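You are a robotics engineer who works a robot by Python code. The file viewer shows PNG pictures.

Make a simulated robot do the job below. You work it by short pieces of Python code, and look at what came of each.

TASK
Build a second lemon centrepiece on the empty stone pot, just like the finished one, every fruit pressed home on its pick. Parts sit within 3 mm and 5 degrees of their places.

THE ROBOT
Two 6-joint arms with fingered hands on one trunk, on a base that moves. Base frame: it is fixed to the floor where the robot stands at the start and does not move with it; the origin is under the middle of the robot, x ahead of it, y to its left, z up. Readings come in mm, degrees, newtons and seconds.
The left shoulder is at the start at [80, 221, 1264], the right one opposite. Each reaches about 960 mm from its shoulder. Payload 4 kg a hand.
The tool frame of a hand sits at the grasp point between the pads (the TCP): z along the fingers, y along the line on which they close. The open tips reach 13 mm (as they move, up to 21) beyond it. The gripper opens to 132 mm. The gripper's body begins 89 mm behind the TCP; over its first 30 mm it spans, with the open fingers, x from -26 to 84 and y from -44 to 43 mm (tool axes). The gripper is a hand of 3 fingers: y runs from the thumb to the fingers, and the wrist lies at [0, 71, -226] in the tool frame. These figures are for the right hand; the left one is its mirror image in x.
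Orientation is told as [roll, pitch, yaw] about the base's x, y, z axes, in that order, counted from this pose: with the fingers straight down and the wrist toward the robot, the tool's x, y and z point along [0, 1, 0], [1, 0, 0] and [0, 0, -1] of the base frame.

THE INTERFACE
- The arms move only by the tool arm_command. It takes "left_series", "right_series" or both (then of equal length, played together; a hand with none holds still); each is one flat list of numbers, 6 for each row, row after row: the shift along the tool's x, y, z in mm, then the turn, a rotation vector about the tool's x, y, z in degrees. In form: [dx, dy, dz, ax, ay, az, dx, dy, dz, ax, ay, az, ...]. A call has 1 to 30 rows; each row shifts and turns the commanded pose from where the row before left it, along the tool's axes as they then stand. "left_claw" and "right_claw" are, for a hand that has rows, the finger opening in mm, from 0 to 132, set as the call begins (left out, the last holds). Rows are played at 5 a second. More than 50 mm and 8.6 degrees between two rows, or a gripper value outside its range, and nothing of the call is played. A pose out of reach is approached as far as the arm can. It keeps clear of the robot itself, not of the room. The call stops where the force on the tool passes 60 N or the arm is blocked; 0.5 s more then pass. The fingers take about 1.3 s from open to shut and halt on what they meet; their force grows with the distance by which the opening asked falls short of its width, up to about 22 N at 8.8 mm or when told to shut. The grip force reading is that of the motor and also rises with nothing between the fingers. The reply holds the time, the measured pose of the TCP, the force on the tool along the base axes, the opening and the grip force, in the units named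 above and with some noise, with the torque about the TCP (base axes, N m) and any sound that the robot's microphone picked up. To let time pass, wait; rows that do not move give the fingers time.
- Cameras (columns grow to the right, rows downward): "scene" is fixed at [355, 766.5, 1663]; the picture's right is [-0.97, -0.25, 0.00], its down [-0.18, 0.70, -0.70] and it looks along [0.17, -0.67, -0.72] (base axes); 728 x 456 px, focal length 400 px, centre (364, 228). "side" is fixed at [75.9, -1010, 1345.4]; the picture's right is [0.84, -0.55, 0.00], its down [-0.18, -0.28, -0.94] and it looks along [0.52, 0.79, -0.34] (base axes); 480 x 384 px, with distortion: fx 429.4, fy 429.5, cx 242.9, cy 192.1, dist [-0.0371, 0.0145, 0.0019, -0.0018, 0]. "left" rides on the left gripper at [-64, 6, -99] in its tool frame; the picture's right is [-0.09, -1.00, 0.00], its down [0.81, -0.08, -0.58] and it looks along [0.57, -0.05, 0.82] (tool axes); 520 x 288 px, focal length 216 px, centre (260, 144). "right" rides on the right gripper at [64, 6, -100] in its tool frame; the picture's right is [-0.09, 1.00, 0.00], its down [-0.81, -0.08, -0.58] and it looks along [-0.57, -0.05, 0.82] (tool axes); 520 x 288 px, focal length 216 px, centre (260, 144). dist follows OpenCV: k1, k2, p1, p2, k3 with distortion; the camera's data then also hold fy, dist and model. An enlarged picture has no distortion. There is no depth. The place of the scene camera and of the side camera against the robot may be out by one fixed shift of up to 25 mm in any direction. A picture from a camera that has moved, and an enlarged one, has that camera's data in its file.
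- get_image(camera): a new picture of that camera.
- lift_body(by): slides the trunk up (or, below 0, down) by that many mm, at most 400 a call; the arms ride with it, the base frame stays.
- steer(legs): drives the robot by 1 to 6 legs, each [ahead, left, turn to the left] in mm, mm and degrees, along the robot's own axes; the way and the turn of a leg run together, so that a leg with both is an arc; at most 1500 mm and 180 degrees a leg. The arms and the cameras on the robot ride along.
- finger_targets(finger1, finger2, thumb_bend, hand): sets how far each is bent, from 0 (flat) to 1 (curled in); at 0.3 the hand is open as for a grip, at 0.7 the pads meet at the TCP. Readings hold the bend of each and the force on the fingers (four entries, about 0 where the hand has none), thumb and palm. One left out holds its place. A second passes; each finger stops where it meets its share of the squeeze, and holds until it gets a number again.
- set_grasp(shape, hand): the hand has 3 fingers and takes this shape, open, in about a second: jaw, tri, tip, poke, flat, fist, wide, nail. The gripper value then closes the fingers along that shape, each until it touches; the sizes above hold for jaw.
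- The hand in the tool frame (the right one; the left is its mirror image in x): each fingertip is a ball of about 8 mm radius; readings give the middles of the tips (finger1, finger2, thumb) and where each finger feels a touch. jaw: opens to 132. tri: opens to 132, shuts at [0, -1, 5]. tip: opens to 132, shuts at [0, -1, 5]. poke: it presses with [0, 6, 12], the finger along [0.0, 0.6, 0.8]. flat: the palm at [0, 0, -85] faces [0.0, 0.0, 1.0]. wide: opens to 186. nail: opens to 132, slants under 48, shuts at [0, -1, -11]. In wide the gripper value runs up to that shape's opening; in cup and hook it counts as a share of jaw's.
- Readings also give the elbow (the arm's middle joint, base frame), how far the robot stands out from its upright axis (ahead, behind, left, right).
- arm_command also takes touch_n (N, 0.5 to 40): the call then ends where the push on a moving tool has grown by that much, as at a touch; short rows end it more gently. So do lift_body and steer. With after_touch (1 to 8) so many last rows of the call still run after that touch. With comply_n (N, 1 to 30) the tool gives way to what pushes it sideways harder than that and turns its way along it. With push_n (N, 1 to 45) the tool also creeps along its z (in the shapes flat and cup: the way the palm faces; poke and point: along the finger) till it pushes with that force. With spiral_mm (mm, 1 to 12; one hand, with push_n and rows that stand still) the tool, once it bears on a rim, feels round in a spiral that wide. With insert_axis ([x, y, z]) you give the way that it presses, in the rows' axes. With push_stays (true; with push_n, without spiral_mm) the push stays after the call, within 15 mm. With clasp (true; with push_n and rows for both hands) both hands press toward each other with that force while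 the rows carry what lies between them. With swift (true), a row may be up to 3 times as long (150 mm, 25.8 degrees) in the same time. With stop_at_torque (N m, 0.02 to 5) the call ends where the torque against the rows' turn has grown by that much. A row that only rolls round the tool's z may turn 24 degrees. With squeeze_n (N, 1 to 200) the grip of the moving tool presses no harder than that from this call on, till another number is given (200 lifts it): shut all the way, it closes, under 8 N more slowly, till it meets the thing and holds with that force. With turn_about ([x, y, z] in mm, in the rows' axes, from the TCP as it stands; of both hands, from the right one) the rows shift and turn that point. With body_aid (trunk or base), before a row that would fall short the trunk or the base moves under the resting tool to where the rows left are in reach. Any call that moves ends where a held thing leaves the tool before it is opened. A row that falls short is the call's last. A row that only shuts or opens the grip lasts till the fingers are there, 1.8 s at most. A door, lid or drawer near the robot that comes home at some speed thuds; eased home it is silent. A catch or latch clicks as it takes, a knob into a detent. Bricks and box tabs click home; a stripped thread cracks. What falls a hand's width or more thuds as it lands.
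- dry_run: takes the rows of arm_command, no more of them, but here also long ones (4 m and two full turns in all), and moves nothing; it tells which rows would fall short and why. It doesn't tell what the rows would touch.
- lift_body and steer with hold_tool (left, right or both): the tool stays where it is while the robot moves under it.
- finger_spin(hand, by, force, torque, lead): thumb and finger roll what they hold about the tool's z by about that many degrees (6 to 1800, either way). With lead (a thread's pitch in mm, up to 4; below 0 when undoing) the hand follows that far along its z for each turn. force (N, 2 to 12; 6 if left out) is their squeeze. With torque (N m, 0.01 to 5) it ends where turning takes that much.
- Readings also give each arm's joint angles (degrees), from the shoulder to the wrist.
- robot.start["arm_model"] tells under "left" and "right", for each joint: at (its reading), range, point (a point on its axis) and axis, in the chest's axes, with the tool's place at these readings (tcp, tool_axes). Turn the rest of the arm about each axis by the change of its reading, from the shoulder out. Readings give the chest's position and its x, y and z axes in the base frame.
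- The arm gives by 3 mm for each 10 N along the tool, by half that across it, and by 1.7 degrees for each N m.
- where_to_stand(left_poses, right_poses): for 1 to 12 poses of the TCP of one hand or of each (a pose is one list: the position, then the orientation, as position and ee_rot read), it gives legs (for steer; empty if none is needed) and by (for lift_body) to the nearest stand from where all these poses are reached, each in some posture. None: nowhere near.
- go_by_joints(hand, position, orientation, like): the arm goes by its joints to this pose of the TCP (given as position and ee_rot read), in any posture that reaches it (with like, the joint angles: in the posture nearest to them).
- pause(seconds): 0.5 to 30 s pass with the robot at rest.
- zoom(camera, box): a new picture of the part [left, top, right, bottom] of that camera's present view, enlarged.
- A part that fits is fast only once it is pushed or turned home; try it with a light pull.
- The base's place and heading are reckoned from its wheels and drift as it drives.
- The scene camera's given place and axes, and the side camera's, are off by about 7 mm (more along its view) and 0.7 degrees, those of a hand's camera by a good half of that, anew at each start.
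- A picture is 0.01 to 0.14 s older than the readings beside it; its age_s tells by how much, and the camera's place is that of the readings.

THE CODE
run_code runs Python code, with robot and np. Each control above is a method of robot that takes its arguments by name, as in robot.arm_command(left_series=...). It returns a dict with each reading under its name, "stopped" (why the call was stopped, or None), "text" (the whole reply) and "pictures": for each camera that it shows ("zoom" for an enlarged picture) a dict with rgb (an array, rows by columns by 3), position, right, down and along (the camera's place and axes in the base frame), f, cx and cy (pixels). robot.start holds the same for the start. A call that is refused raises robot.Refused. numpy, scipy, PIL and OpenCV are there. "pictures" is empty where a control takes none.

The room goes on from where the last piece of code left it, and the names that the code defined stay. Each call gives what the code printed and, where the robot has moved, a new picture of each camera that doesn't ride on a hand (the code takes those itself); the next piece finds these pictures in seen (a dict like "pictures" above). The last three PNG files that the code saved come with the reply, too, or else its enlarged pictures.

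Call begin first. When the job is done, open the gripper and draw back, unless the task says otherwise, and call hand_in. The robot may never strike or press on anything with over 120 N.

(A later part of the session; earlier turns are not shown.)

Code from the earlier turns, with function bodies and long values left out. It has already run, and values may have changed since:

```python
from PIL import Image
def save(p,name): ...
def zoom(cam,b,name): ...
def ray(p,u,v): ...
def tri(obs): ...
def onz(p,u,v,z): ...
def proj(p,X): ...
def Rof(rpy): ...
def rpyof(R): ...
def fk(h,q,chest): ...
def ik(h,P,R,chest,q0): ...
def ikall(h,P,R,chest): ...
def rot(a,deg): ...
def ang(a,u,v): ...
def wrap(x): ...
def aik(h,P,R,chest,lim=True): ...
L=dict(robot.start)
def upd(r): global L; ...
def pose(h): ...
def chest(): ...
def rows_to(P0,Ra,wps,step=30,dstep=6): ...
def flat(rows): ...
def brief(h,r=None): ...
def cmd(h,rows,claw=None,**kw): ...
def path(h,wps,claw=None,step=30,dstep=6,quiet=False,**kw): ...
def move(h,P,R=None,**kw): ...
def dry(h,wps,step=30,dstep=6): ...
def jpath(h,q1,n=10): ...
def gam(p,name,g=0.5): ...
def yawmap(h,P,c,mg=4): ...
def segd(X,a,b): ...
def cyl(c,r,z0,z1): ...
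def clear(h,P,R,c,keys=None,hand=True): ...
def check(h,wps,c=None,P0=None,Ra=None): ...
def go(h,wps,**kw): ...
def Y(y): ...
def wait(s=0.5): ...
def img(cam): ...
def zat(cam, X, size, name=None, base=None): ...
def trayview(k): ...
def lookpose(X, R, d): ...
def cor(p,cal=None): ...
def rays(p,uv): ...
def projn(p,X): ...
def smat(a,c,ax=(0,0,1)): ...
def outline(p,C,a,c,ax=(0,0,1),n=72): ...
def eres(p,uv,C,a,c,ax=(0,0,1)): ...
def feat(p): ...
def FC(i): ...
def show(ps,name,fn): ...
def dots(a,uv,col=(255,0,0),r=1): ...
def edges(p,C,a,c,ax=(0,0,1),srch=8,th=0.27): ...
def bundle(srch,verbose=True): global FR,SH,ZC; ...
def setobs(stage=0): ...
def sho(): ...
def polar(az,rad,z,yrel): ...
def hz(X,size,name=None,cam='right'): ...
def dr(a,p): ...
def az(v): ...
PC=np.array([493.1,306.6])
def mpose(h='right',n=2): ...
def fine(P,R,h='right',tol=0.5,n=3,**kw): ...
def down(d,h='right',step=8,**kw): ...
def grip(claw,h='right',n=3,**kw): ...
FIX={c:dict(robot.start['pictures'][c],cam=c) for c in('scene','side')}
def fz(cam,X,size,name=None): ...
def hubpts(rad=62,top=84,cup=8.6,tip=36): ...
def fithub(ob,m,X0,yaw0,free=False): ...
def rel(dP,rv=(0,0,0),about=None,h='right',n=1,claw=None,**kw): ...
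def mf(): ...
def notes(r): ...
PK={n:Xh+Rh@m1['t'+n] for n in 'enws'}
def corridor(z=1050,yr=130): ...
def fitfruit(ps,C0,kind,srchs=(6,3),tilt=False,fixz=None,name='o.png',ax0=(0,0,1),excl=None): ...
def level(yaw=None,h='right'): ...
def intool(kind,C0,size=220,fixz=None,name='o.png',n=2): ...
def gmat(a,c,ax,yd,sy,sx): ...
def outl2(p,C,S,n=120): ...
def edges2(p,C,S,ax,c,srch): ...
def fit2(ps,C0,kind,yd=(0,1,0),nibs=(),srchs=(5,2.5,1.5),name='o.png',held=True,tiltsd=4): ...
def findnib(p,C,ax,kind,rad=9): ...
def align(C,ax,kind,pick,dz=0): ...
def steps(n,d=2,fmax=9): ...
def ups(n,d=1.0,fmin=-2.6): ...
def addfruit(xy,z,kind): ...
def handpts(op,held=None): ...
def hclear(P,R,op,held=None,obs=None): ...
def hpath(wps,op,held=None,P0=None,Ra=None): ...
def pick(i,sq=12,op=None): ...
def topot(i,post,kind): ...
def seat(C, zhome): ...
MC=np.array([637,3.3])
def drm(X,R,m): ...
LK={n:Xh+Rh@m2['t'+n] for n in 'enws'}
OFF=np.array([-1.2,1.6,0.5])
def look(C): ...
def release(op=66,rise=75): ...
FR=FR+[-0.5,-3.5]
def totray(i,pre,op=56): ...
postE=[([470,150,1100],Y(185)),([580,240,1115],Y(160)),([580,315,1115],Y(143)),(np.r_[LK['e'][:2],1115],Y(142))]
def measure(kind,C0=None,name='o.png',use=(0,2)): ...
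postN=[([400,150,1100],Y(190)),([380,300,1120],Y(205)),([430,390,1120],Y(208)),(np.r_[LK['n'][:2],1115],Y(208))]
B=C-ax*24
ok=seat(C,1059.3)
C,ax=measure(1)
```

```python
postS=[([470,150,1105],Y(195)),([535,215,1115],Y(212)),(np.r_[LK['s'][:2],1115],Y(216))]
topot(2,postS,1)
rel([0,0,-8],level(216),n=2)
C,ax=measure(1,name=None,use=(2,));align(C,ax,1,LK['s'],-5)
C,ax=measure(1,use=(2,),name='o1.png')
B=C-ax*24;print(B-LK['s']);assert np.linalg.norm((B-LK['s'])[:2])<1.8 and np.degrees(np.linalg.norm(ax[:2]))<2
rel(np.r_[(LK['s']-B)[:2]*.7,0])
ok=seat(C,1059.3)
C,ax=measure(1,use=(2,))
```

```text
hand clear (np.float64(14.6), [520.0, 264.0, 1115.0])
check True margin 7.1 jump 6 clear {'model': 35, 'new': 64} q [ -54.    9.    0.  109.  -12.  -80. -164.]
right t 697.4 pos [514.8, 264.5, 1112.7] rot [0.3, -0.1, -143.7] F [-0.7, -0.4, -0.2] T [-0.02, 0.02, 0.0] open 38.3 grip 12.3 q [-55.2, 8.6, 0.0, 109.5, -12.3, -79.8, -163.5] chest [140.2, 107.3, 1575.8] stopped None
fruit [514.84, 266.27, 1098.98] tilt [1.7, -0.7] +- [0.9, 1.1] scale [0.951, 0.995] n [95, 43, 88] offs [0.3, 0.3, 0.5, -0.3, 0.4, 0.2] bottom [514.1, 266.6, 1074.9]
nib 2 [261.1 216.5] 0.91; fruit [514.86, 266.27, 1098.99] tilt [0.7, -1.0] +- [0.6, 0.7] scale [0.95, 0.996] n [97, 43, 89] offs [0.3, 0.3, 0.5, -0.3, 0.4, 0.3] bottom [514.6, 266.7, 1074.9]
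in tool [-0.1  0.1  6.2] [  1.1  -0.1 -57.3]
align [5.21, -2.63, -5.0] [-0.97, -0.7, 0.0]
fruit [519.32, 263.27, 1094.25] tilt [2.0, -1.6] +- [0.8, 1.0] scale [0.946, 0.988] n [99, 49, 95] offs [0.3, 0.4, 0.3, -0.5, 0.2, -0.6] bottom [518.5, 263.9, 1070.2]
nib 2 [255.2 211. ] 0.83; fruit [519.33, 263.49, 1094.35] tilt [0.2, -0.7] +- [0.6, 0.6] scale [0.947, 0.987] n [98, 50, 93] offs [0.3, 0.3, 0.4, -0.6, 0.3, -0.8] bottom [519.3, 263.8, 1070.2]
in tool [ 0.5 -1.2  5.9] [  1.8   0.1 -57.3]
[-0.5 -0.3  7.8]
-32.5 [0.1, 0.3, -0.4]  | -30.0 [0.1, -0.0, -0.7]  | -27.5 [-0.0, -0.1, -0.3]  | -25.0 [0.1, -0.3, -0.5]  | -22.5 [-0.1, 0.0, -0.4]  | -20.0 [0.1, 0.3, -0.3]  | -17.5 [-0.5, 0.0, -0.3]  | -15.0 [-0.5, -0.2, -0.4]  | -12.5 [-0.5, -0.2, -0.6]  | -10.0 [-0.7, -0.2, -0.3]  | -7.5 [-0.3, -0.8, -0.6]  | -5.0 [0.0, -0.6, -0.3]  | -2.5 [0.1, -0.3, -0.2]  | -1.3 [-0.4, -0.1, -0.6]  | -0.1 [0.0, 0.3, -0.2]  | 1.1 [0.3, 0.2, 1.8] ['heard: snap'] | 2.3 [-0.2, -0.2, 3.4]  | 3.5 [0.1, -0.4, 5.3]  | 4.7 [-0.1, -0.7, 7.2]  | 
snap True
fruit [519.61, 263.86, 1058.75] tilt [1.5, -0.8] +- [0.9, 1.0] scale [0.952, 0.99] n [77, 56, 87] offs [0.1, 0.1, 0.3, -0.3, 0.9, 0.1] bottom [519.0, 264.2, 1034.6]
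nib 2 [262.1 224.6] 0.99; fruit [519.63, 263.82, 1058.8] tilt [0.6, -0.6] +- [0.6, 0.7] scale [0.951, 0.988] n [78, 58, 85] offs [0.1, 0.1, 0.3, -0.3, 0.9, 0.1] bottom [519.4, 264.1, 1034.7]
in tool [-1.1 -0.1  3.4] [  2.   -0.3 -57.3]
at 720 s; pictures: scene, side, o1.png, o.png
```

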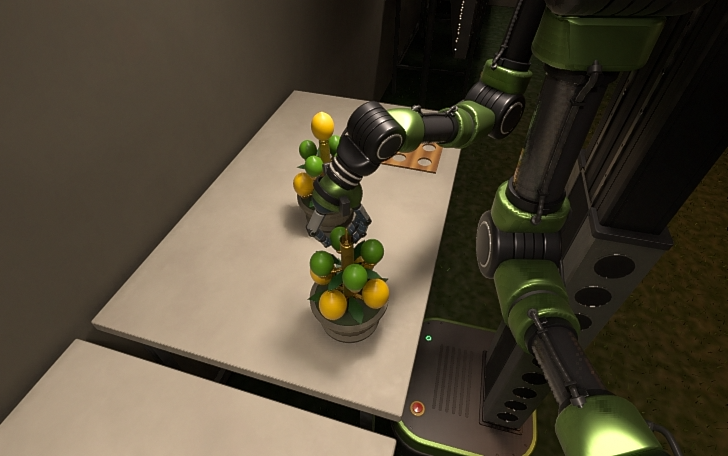

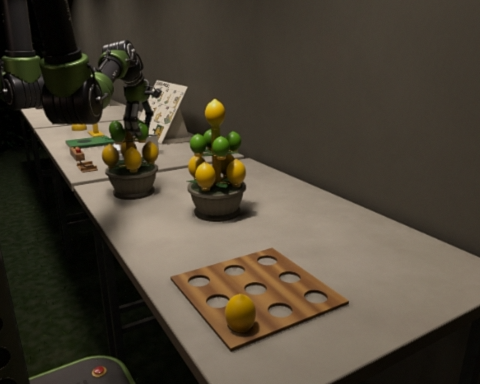

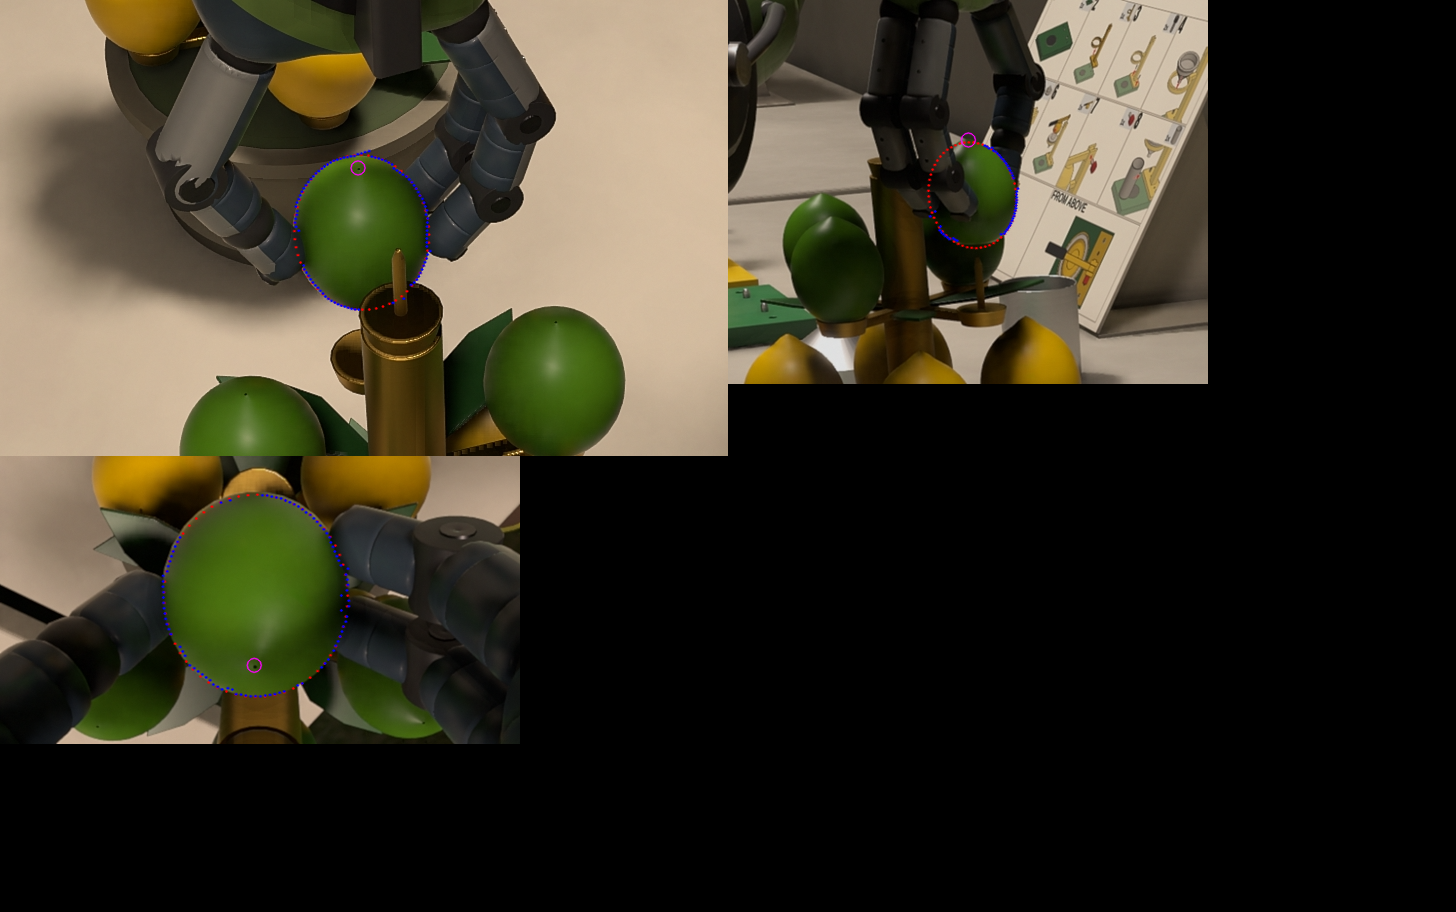

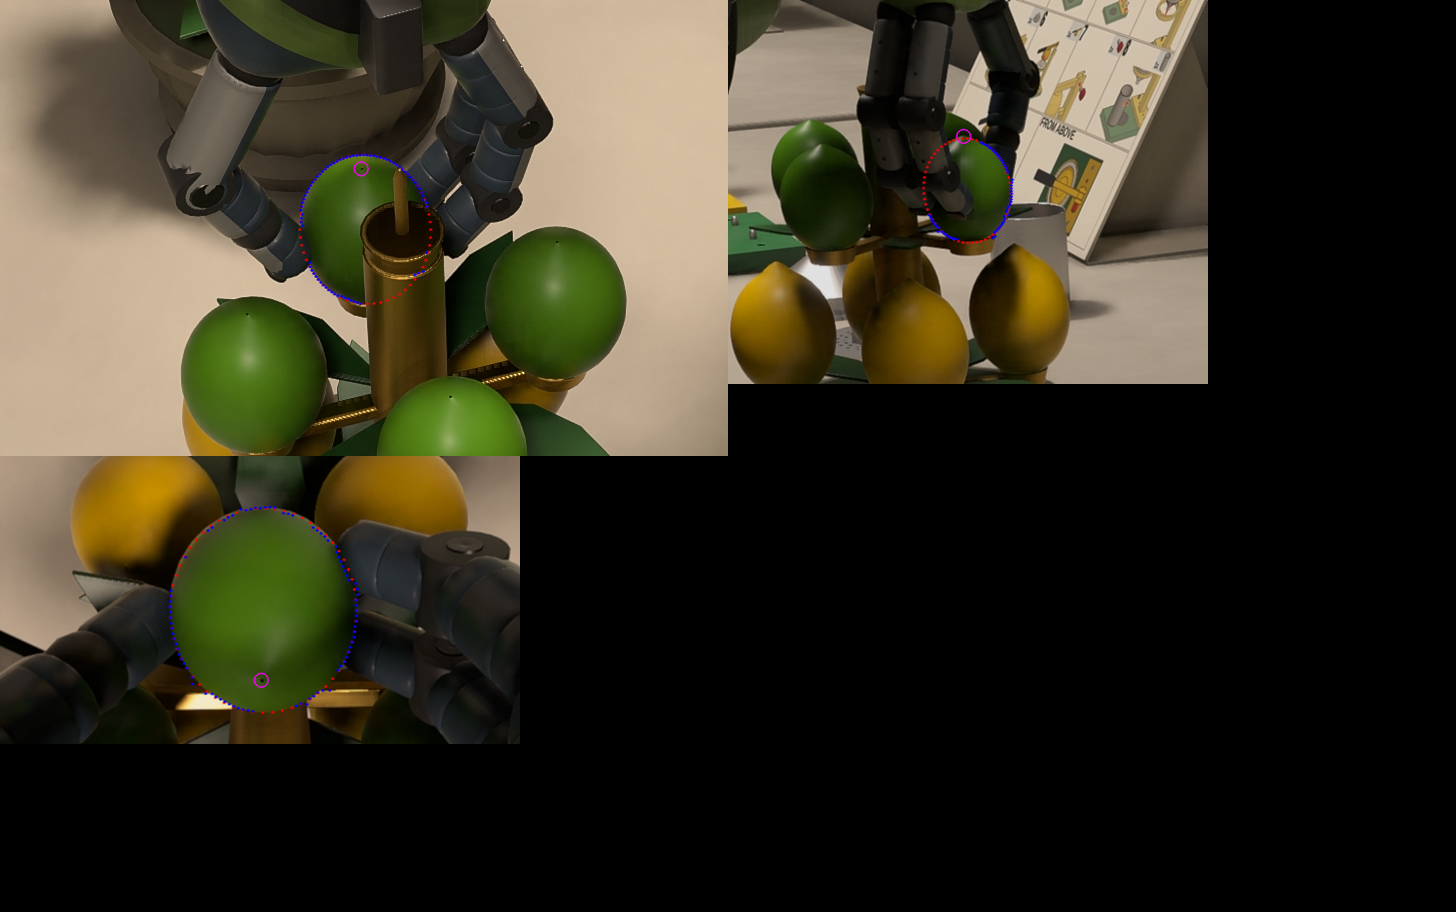

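```python
assert ok
release(54,56);addfruit(LK['s'],1059,1)
totray(0,postS[:-1][::-1],54)
pick(0,sq=12)
assert 42<L['right_opening']<49
postT=[([450,150,1130],Y(185)),([480,220,1198],Y(190)),(np.r_[LK['top'][:2],1198],Y(192))]
topot(0,postT,0)
rel([0,0,-8],level(192),n=2)
C,ax=measure(0,name=None,use=(2,));align(C,ax,0,LK['top'],-6)
C,ax=measure(0,use=(2,));print(LK['top'])
```

```text
up 0.7 [520.5, 260.8, 1064.6] [0.3 1.  0.7] []
up 1.4 [520.5, 260.9, 1064.9] [-1.   1.2 -0.4] []
up 2.0999999999999996 [521.3, 263.1, 1063.9] [-0.8  1.  -2.1] []
[] 54.0 [0.3, 0.3, 0.1]
right t 728.2 pos [521.0, 262.0, 1119.1] rot [1.2, 0.1, -143.8] F [0.7, 0.1, 0.7] T [-0.01, -0.02, 0.04] open 54.0 grip 0.2 q [-54.8, 9.2, 0.0, 109.8, -12.6, -80.7, -164.4] chest [141.4, 107.3, 1575.6] stopped None
hand clear (np.float64(29.1), [525.0, 249.0, 1118.0])
check True margin 6.7 jump 6 clear {'model': 35, 'new': 76} q [ 54.   3.   0.  88. -40. -86. -96.]
right t 735.5 pos [403.7, -484.5, 944.7] rot [0.1, 0.1, 42.6] F [0.8, 0.0, 0.7] T [0.03, 0.01, 0.0] open 54.1 grip 0.1 q [53.3, 2.7, 0.0, 88.3, -39.8, -86.8, -95.4] chest [141.1, 105.2, 1577.0] stopped None
fruit [405.54, -484.39, 880.87] tilt [0.0, 0.0] n [28] med 0.05
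fruit [405.52, -484.64, 880.87] tilt [0.0, 0.0] n [30] med 0.05
fruit [405.53, -484.58, 880.87] tilt [0.0, 0.0] n [31] med 0.06
last [-0.7 -1.4  6.9]
right t 746.4 pos [404.2, -486.5, 888.0] rot [0.1, 0.1, 43.0] F [-0.6, -0.3, -0.1] T [0.03, 0.01, 0.02] open 44.6 grip 12.4 q [53.2, 4.5, 0.0, 76.4, -40.6, -78.9, -89.3] chest [141.1, 105.2, 1576.9] stopped None
[5.2, 4.8, 0.0, 0.1, 10.1, 0.0] []
[ 0.2  0.1 -1.1] [] 44.6
hand clear (np.float64(19.5), [493.0, 306.0, 1198.0])
check True margin 11.8 jump 6 clear {'model': 36, 'new': 140} q [ -63.   20.    0.  108.  -31. -100. -142.]
right t 759.3 pos [490.2, 306.4, 1202.0] rot [0.1, 0.3, -167.8] F [0.0, 0.5, -1.3] T [-0.01, -0.02, 0.0] open 43.9 grip 12.5 q [-64.1, 20.2, 0.0, 109.6, -31.1, -100.3, -142.2] chest [141.9, 107.7, 1575.2] stopped None
fruit [488.85, 308.32, 1186.04] tilt [-0.5, 0.0] +- [0.5, 0.6] scale [0.96, 0.99] n [93, 78, 110] offs [0.5, 0.5, 0.3, -0.6, -1.3, -1.2] bottom [489.1, 308.3, 1155.0]
nib 2 [252.3 247.8] 1.18; fruit [488.85, 308.34, 1186.03] tilt [0.2, 0.0] +- [0.4, 0.5] scale [0.96, 0.99] n [90, 79, 110] offs [0.5, 0.4, 0.3, -0.6, -1.2, -1.2] bottom [488.7, 308.3, 1155.0]
in tool [-1.4  0.6  6.6] [  0.    0.  -57.3]
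align [4.59, -1.94, -6.0] [0.02, -0.19, 0.0]
fruit [493.56, 306.8, 1179.59] tilt [-0.7, -0.6] +- [0.5, 0.8] scale [0.957, 0.986] n [79, 79, 111] offs [0.4, 0.4, 0.6, -0.7, 0.4, -1.1] bottom [493.9, 307.1, 1148.6]
nib 2 [251.2 245.2] 1.16; fruit [493.56, 306.77, 1179.52] tilt [0.3, -0.4] +- [0.4, 0.5] scale [0.957, 0.986] n [78, 78, 110] offs [0.4, 0.3, 0.5, -0.7, 0.5, -1.0] bottom [493.4, 307.0, 1148.5]
in tool [-0.8 -1.4  7.4] [  0.5   0.  -57.3]
[ 493.3  306.4 1137. ]
at 764 s; pictures: scene, side, held.png, o.png
```

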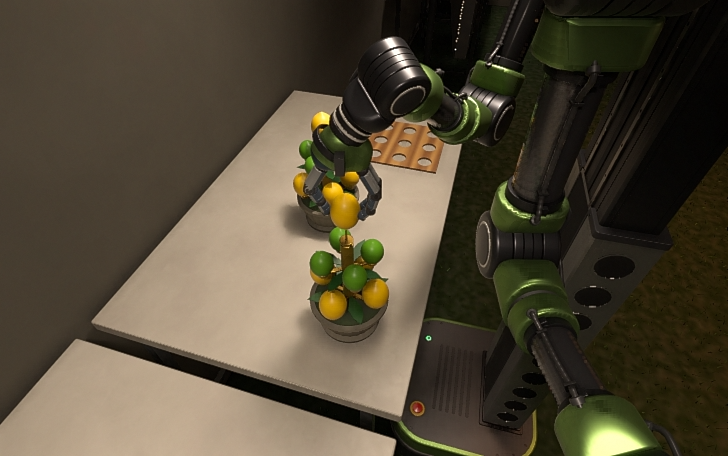

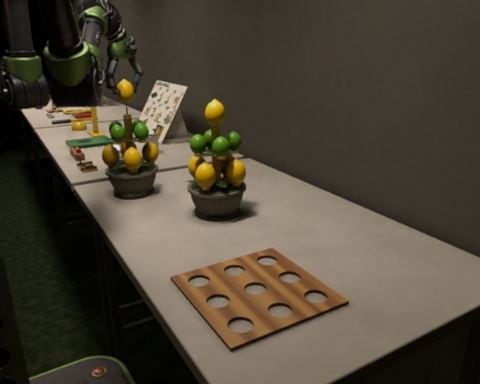

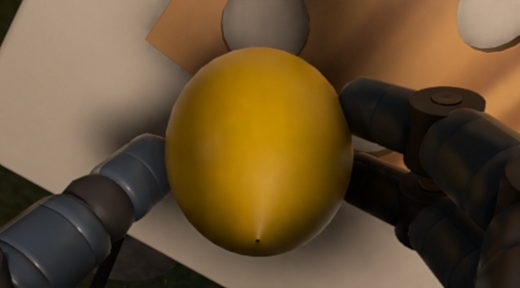

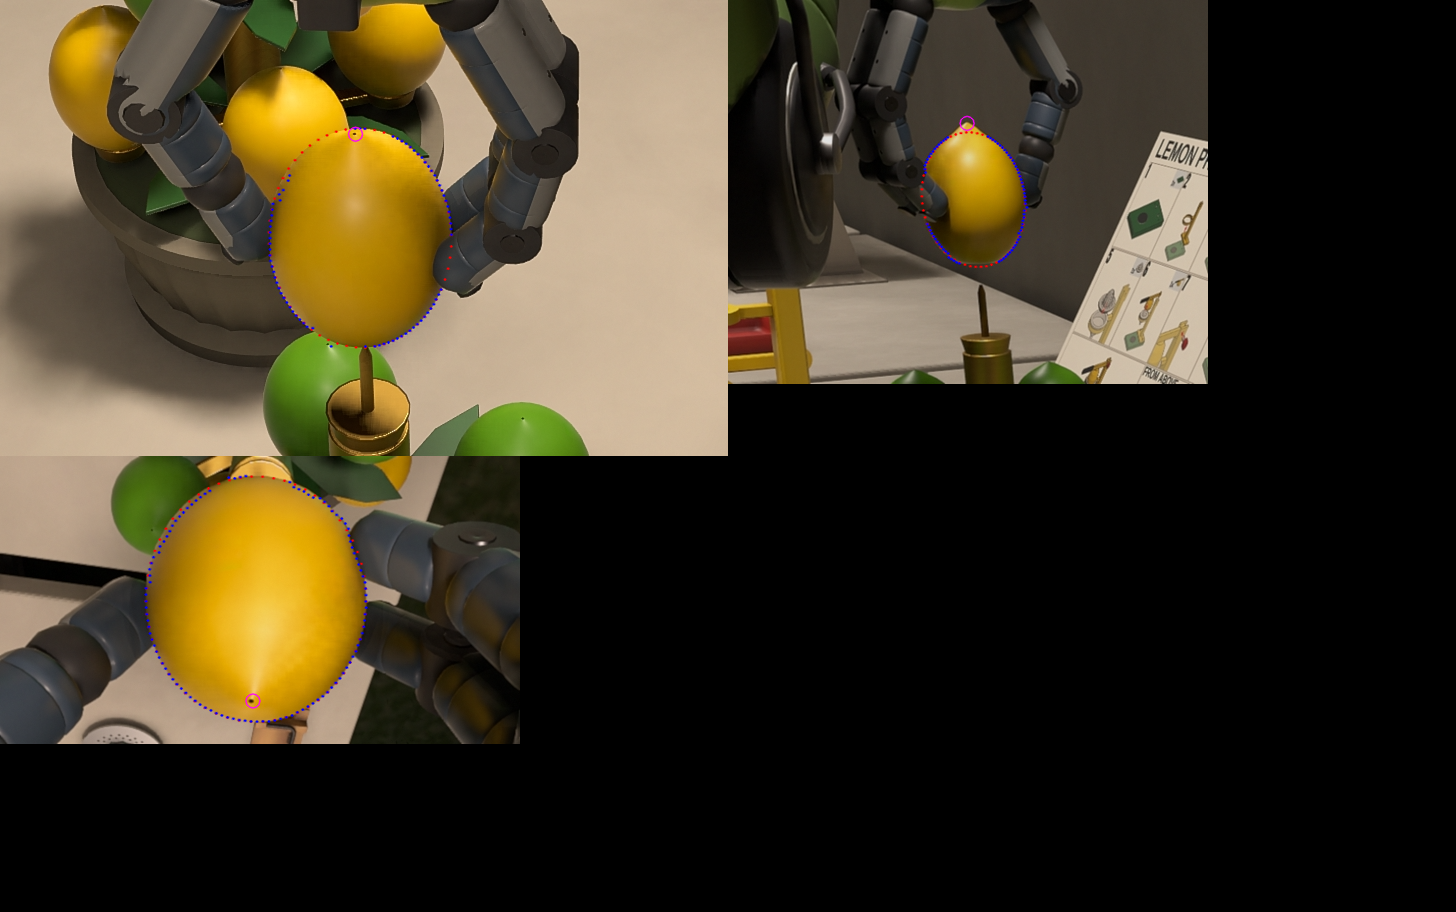

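```python
rel([0,-0.4,0])
ok=seat(C,1140.0)
C,ax=measure(0)
assert ok
release(68,68);addfruit(LK['top'],1140,0)
W=[([470,200,1205],Y(190)),([440,130,1130],Y(182)),polar(40,235,1060,135)]
print(hpath(W,68));setobs(2)
assert hpath(W,68)[0]>10
go('right',W,step=25)
```

```text
-37.0 [-0.2, 0.0, -0.7]  | -34.5 [-0.0, -0.4, -1.0]  | -32.0 [0.0, 0.0, -0.9]  | -29.5 [0.3, 0.2, -1.1]  | -27.0 [0.2, 0.0, -0.7]  | -24.5 [-0.1, 0.4, -1.0]  | -22.0 [-0.2, -0.1, -0.9]  | -19.5 [0.1, 0.2, -0.5]  | -17.0 [-0.1, 0.1, -0.7]  | -14.5 [0.3, 0.5, -1.3]  | -12.0 [0.0, 0.1, -1.2]  | -9.5 [-0.2, 0.3, -1.0]  | -7.0 [0.5, 0.7, -1.0]  | -4.5 [0.2, 0.3, -0.7]  | -2.0 [0.1, 0.2, -0.8]  | -0.8 [0.2, 0.1, -0.6]  | 0.4 [-0.4, 0.4, 0.6]  | 1.6 [-0.0, 0.9, 3.0] ['heard: snap'] | 2.8 [-0.2, 2.1, 5.1]  | 4.0 [0.6, 2.3, 7.3]  | 
snap True
fruit [493.24, 305.68, 1140.72] tilt [0.8, 2.3] +- [0.5, 0.7] scale [0.957, 0.987] n [99, 75, 115] offs [0.2, 0.4, 0.3, -0.5, 0.0, -0.4] bottom [492.8, 304.5, 1109.8]
nib 0 [359.6 140.9] 0.74; nib 2 [255.7 249.5] 1.12; fruit [493.27, 305.7, 1140.81] tilt [0.2, 0.7] +- [0.3, 0.4] scale [0.959, 0.992] n [98, 75, 113] offs [0.2, 0.6, 0.2, -0.4, -0.0, -0.5] bottom [493.2, 305.3, 1109.8]
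in tool [-0.3 -0.1  6.4] [ -0.8  -0.4 -57.3]
up 0.7 [494.6, 303.7, 1147.2] [-0.2  2.7  0. ] []
up 1.4 [494.6, 303.6, 1147.3] [-0.4  2.9 -0.7] []
up 2.0999999999999996 [495.1, 303.4, 1145.9] [ 0.7  1.8 -2.7] []
[] 67.6 [-0.6, -0.1, -0.1]
right t 792.1 pos [493.8, 303.3, 1214.0] rot [-0.1, -0.1, -168.0] F [0.4, 0.9, 1.0] T [-0.01, -0.02, -0.06] open 67.6 grip 0.0 q [-63.3, 21.3, 0.0, 110.5, -30.6, -102.0, -143.7] chest [141.2, 109.1, 1576.4] stopped None
(np.float64(36.8), [489.0, 281.0, 1212.0])
check True margin 9.8 jump 4 clear {'model': 71, 'new': 114} q [ -55.  -29.    0.  135.  -34.  -84. -123.]
right t 796.2 pos [398.5, 37.9, 1062.0] rot [0.0, 0.0, 175.0] F [0.4, 0.6, -0.9] T [0.04, -0.02, 0.0] open 67.6 grip 0.1 q [-56.0, -28.4, 0.0, 134.7, -34.3, -84.8, -123.0] chest [139.2, 106.3, 1576.0] stopped None
at 796 s; pictures: scene, side, o.png
```

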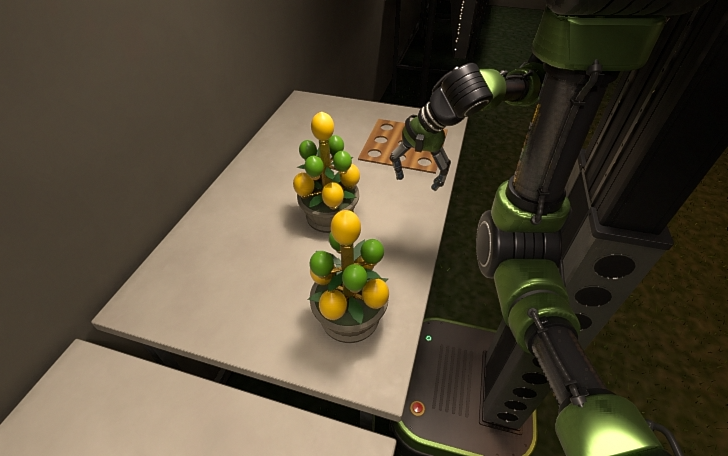

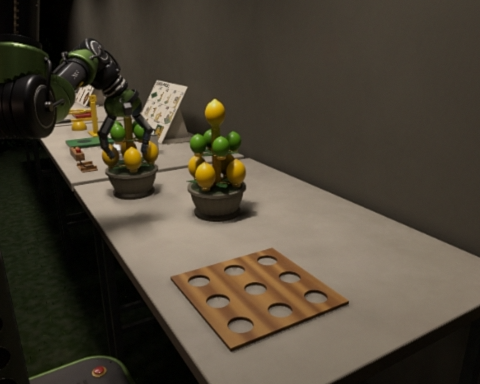

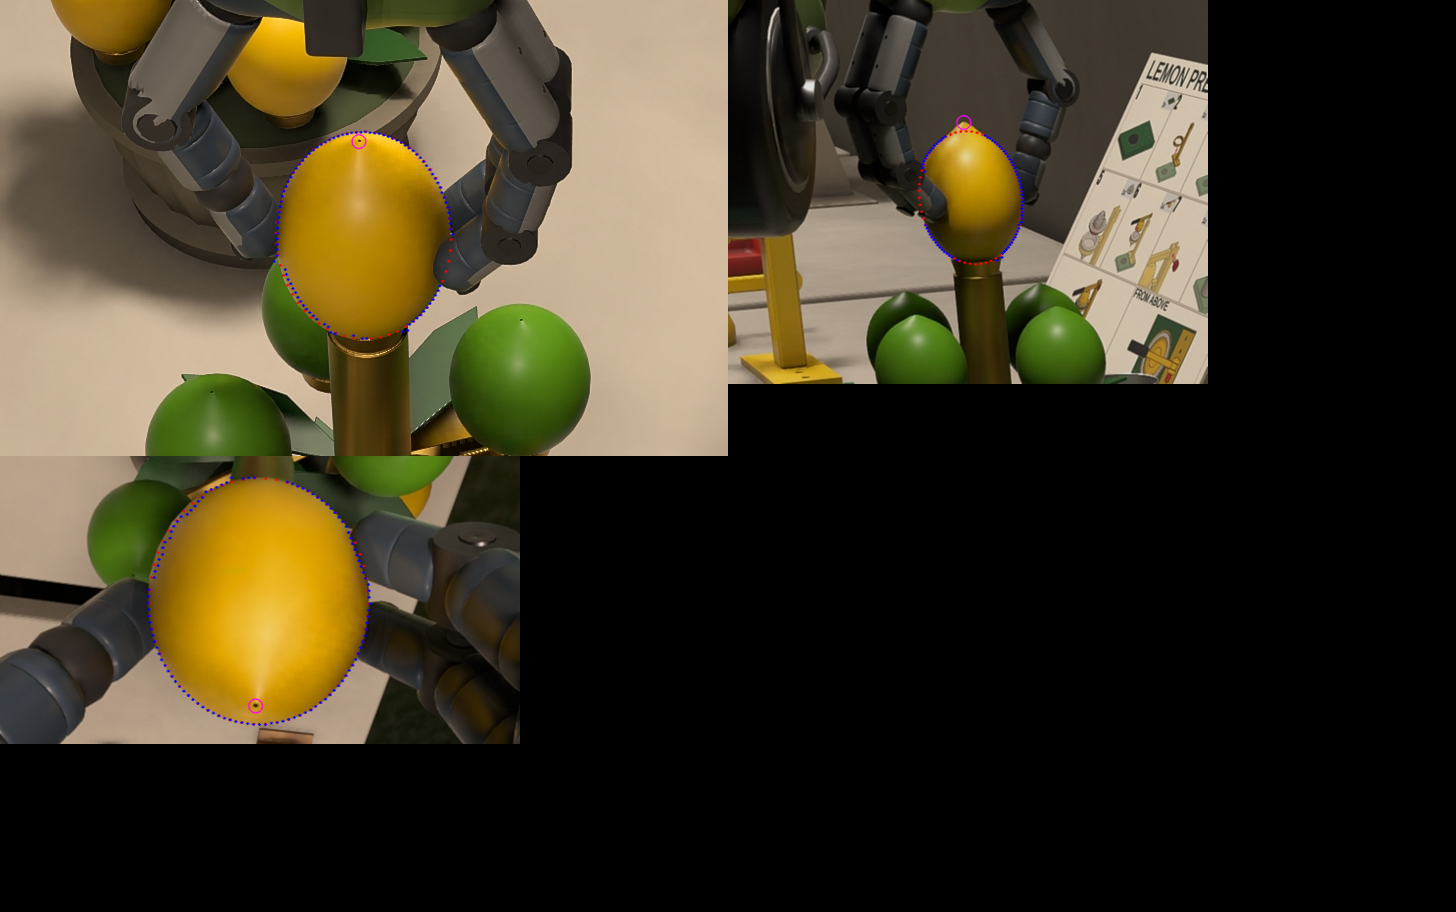

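```python
go('right',[polar(20,235,1060,135),polar(0,235,1060,135),polar(-25,260,1080,135),polar(-50,300,1120,140)],step=35)
grip(132,n=6);wait(2);brief('right')
pa=fz('scene',np.r_[PC,1040],220);pb=fz('side',np.r_[PC,1030],115)
pa2=fz('scene',np.r_[PC,1060],160);pb2=fz('side',np.r_[PC,1050],90)
for nm,xy,z,k in [('lemon '+n,PK[n],982.4,0) for n in 'enws']+[('lime '+n,LK[n],1059.3,1) for n in 'enws']+[('top',LK['top'],1140.3,0)]:
    C0=np.r_[xy[:2],z];print(nm,end=': ')
    import io,contextlib
    with contextlib.redirect_stdout(io.StringIO()):
        ps=[fz('scene',C0,122),fz('side',C0,80)]
        C,ax=fit2(ps,C0,k,held=False,name=None,srchs=(3,1.5),tiltsd=2);uv,s=findnib(ps[0],C,ax,k,9)
        if s>.24: C,ax=fit2(ps,C,k,held=False,name=None,srchs=(2,1.5),nibs=[(0,uv)],tiltsd=2)
    print('off',(C-C0).round(1),'tilt',np.degrees(ax[:2]).round(1),'tip seen',s>.24)
pc=fz('scene',np.r_[MC,1030],200);pd=fz('side',np.r_[MC,1020],145)
show([pa,pb,pc,pd],'final.png',lambda a,p:None)
for nm,X in (('tray lime hole',np.r_[FR[4],858]),): print(nm,projn(cor(FIX['scene']),X))
a=np.asarray(robot.start['pictures']['scene']['rgb']).astype(int);b=np.asarray(img('scene')['rgb']).astype(int)
Image.fromarray(np.clip(np.abs(a-b)*3,0,255).astype(np.uint8)).save('diff.png')
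```

```text
check True margin 10.3 jump 6 clear {'model': 51, 'new': 199} q [  40.  -16.    0.  136.  -30.  -92. -138.]
right t 799.7 pos [411.0, -343.4, 1119.7] rot [-0.2, 0.0, 90.0] F [0.1, -0.4, 0.3] T [0.0, -0.01, 0.03] open 67.7 grip 0.0 q [39.2, -16.0, 0.0, 136.4, -29.6, -91.9, -138.1] chest [139.5, 106.0, 1576.0] stopped None
right t 803.6 pos [411.1, -343.3, 1119.6] rot [0.0, 0.1, 90.0] F [0.7, -0.4, 0.3] T [-0.02, 0.01, -0.01] open 132.0 grip 0.1 q [39.0, -16.0, 0.0, 136.4, -29.8, -91.9, -138.1] chest [139.6, 106.2, 1576.0] stopped None
lemon e: off [-0.5 -1.1  0.7] tilt [-0.1 -1. ] tip seen False
lemon n: off [ 0.1 -0.6  0.9] tilt [-0.1 -0.1] tip seen True
lemon w: off [0.2 0.1 0.7] tilt [-0.  -0.2] tip seen True
lemon s: off [-0.3 -0.2  0.3] tilt [-0.7  0.3] tip seen False
lime e: off [-0.1 -0.5  0.2] tilt [0.1 0.1] tip seen True
lime n: off [ 0.1 -0.3  0.2] tilt [0.2 0.4] tip seen True
lime w: off [0.2 0.5 0.4] tilt [-0.3  0.1] tip seen True
lime s: off [-0.2 -0.2  0.3] tilt [-0.2 -0.6] tip seen False
top: off [0.1 0.6 0.6] tilt [-0.2  0.3] tip seen True
tray lime hole [[405.2 142.7]]
at 804 s; pictures: scene, side, final.png, diff.png
```

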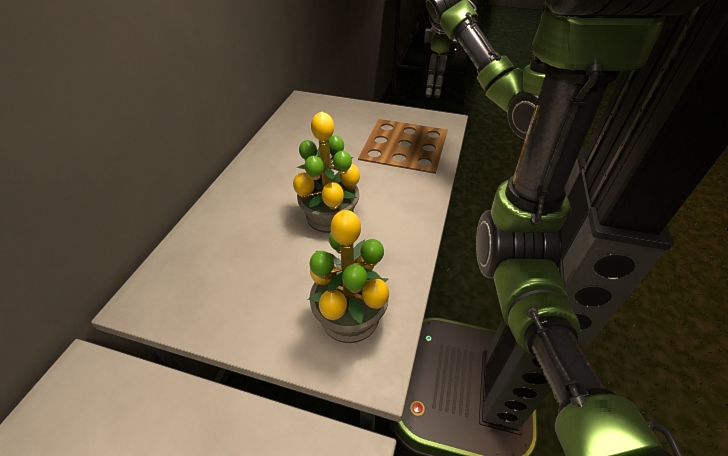

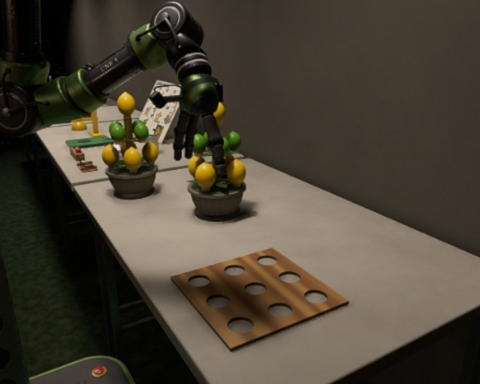

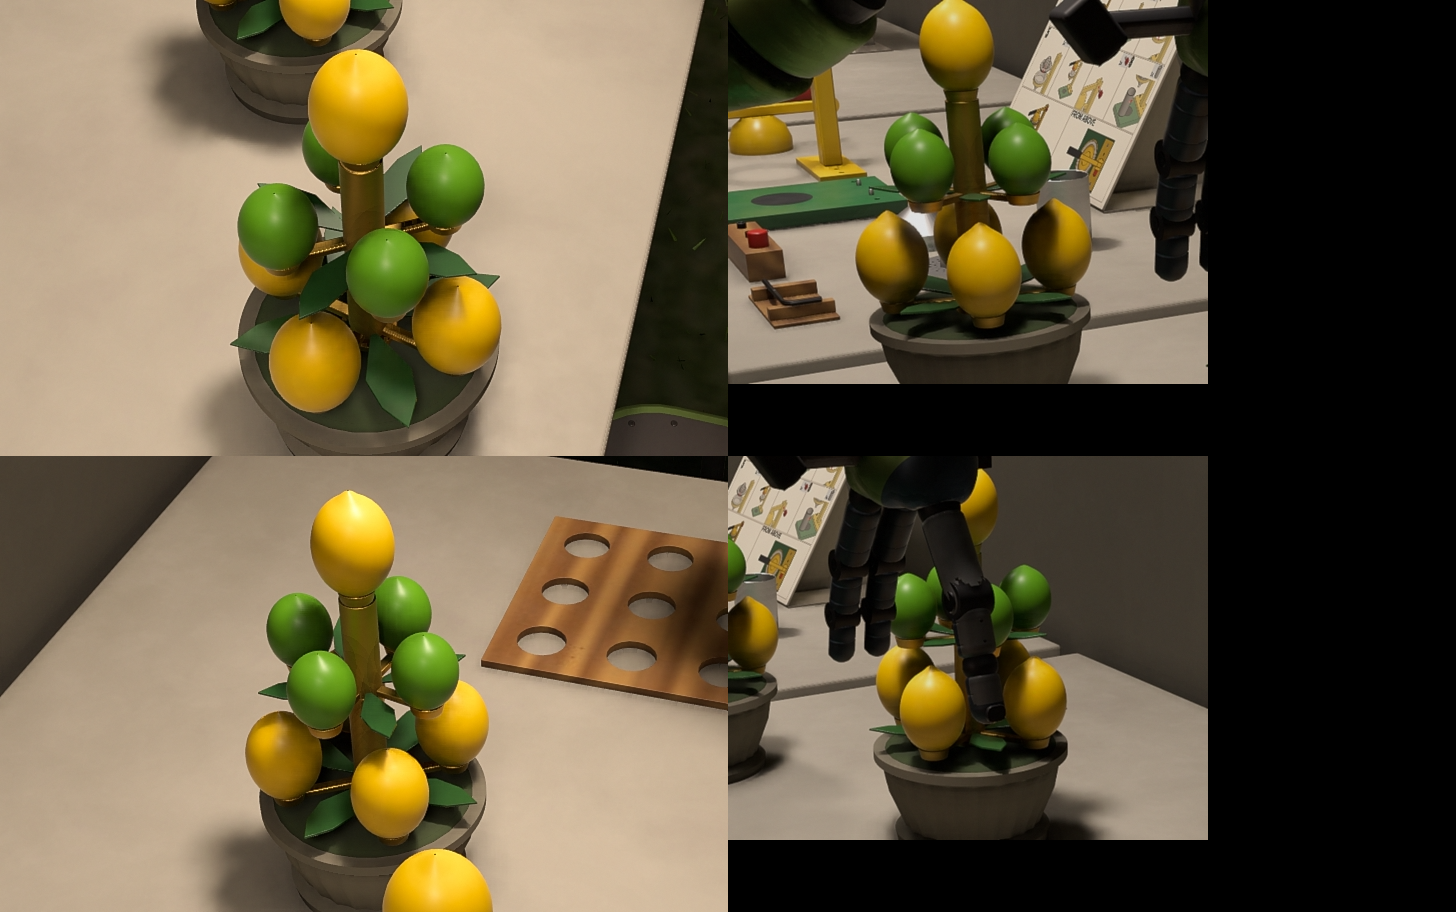

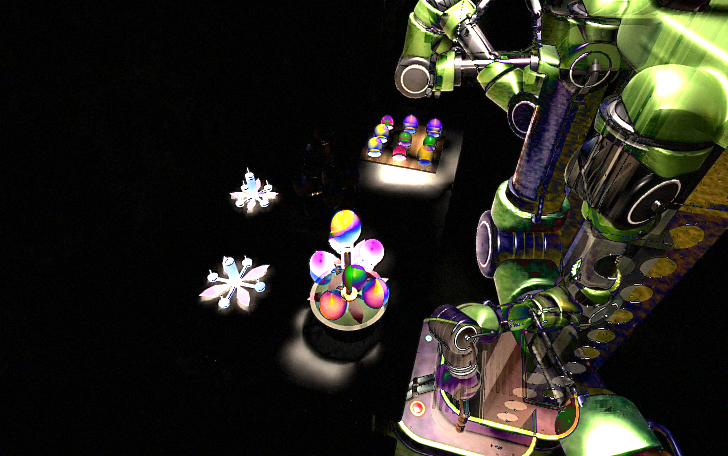

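Request:
hand_in()

```text
Handed in.
```

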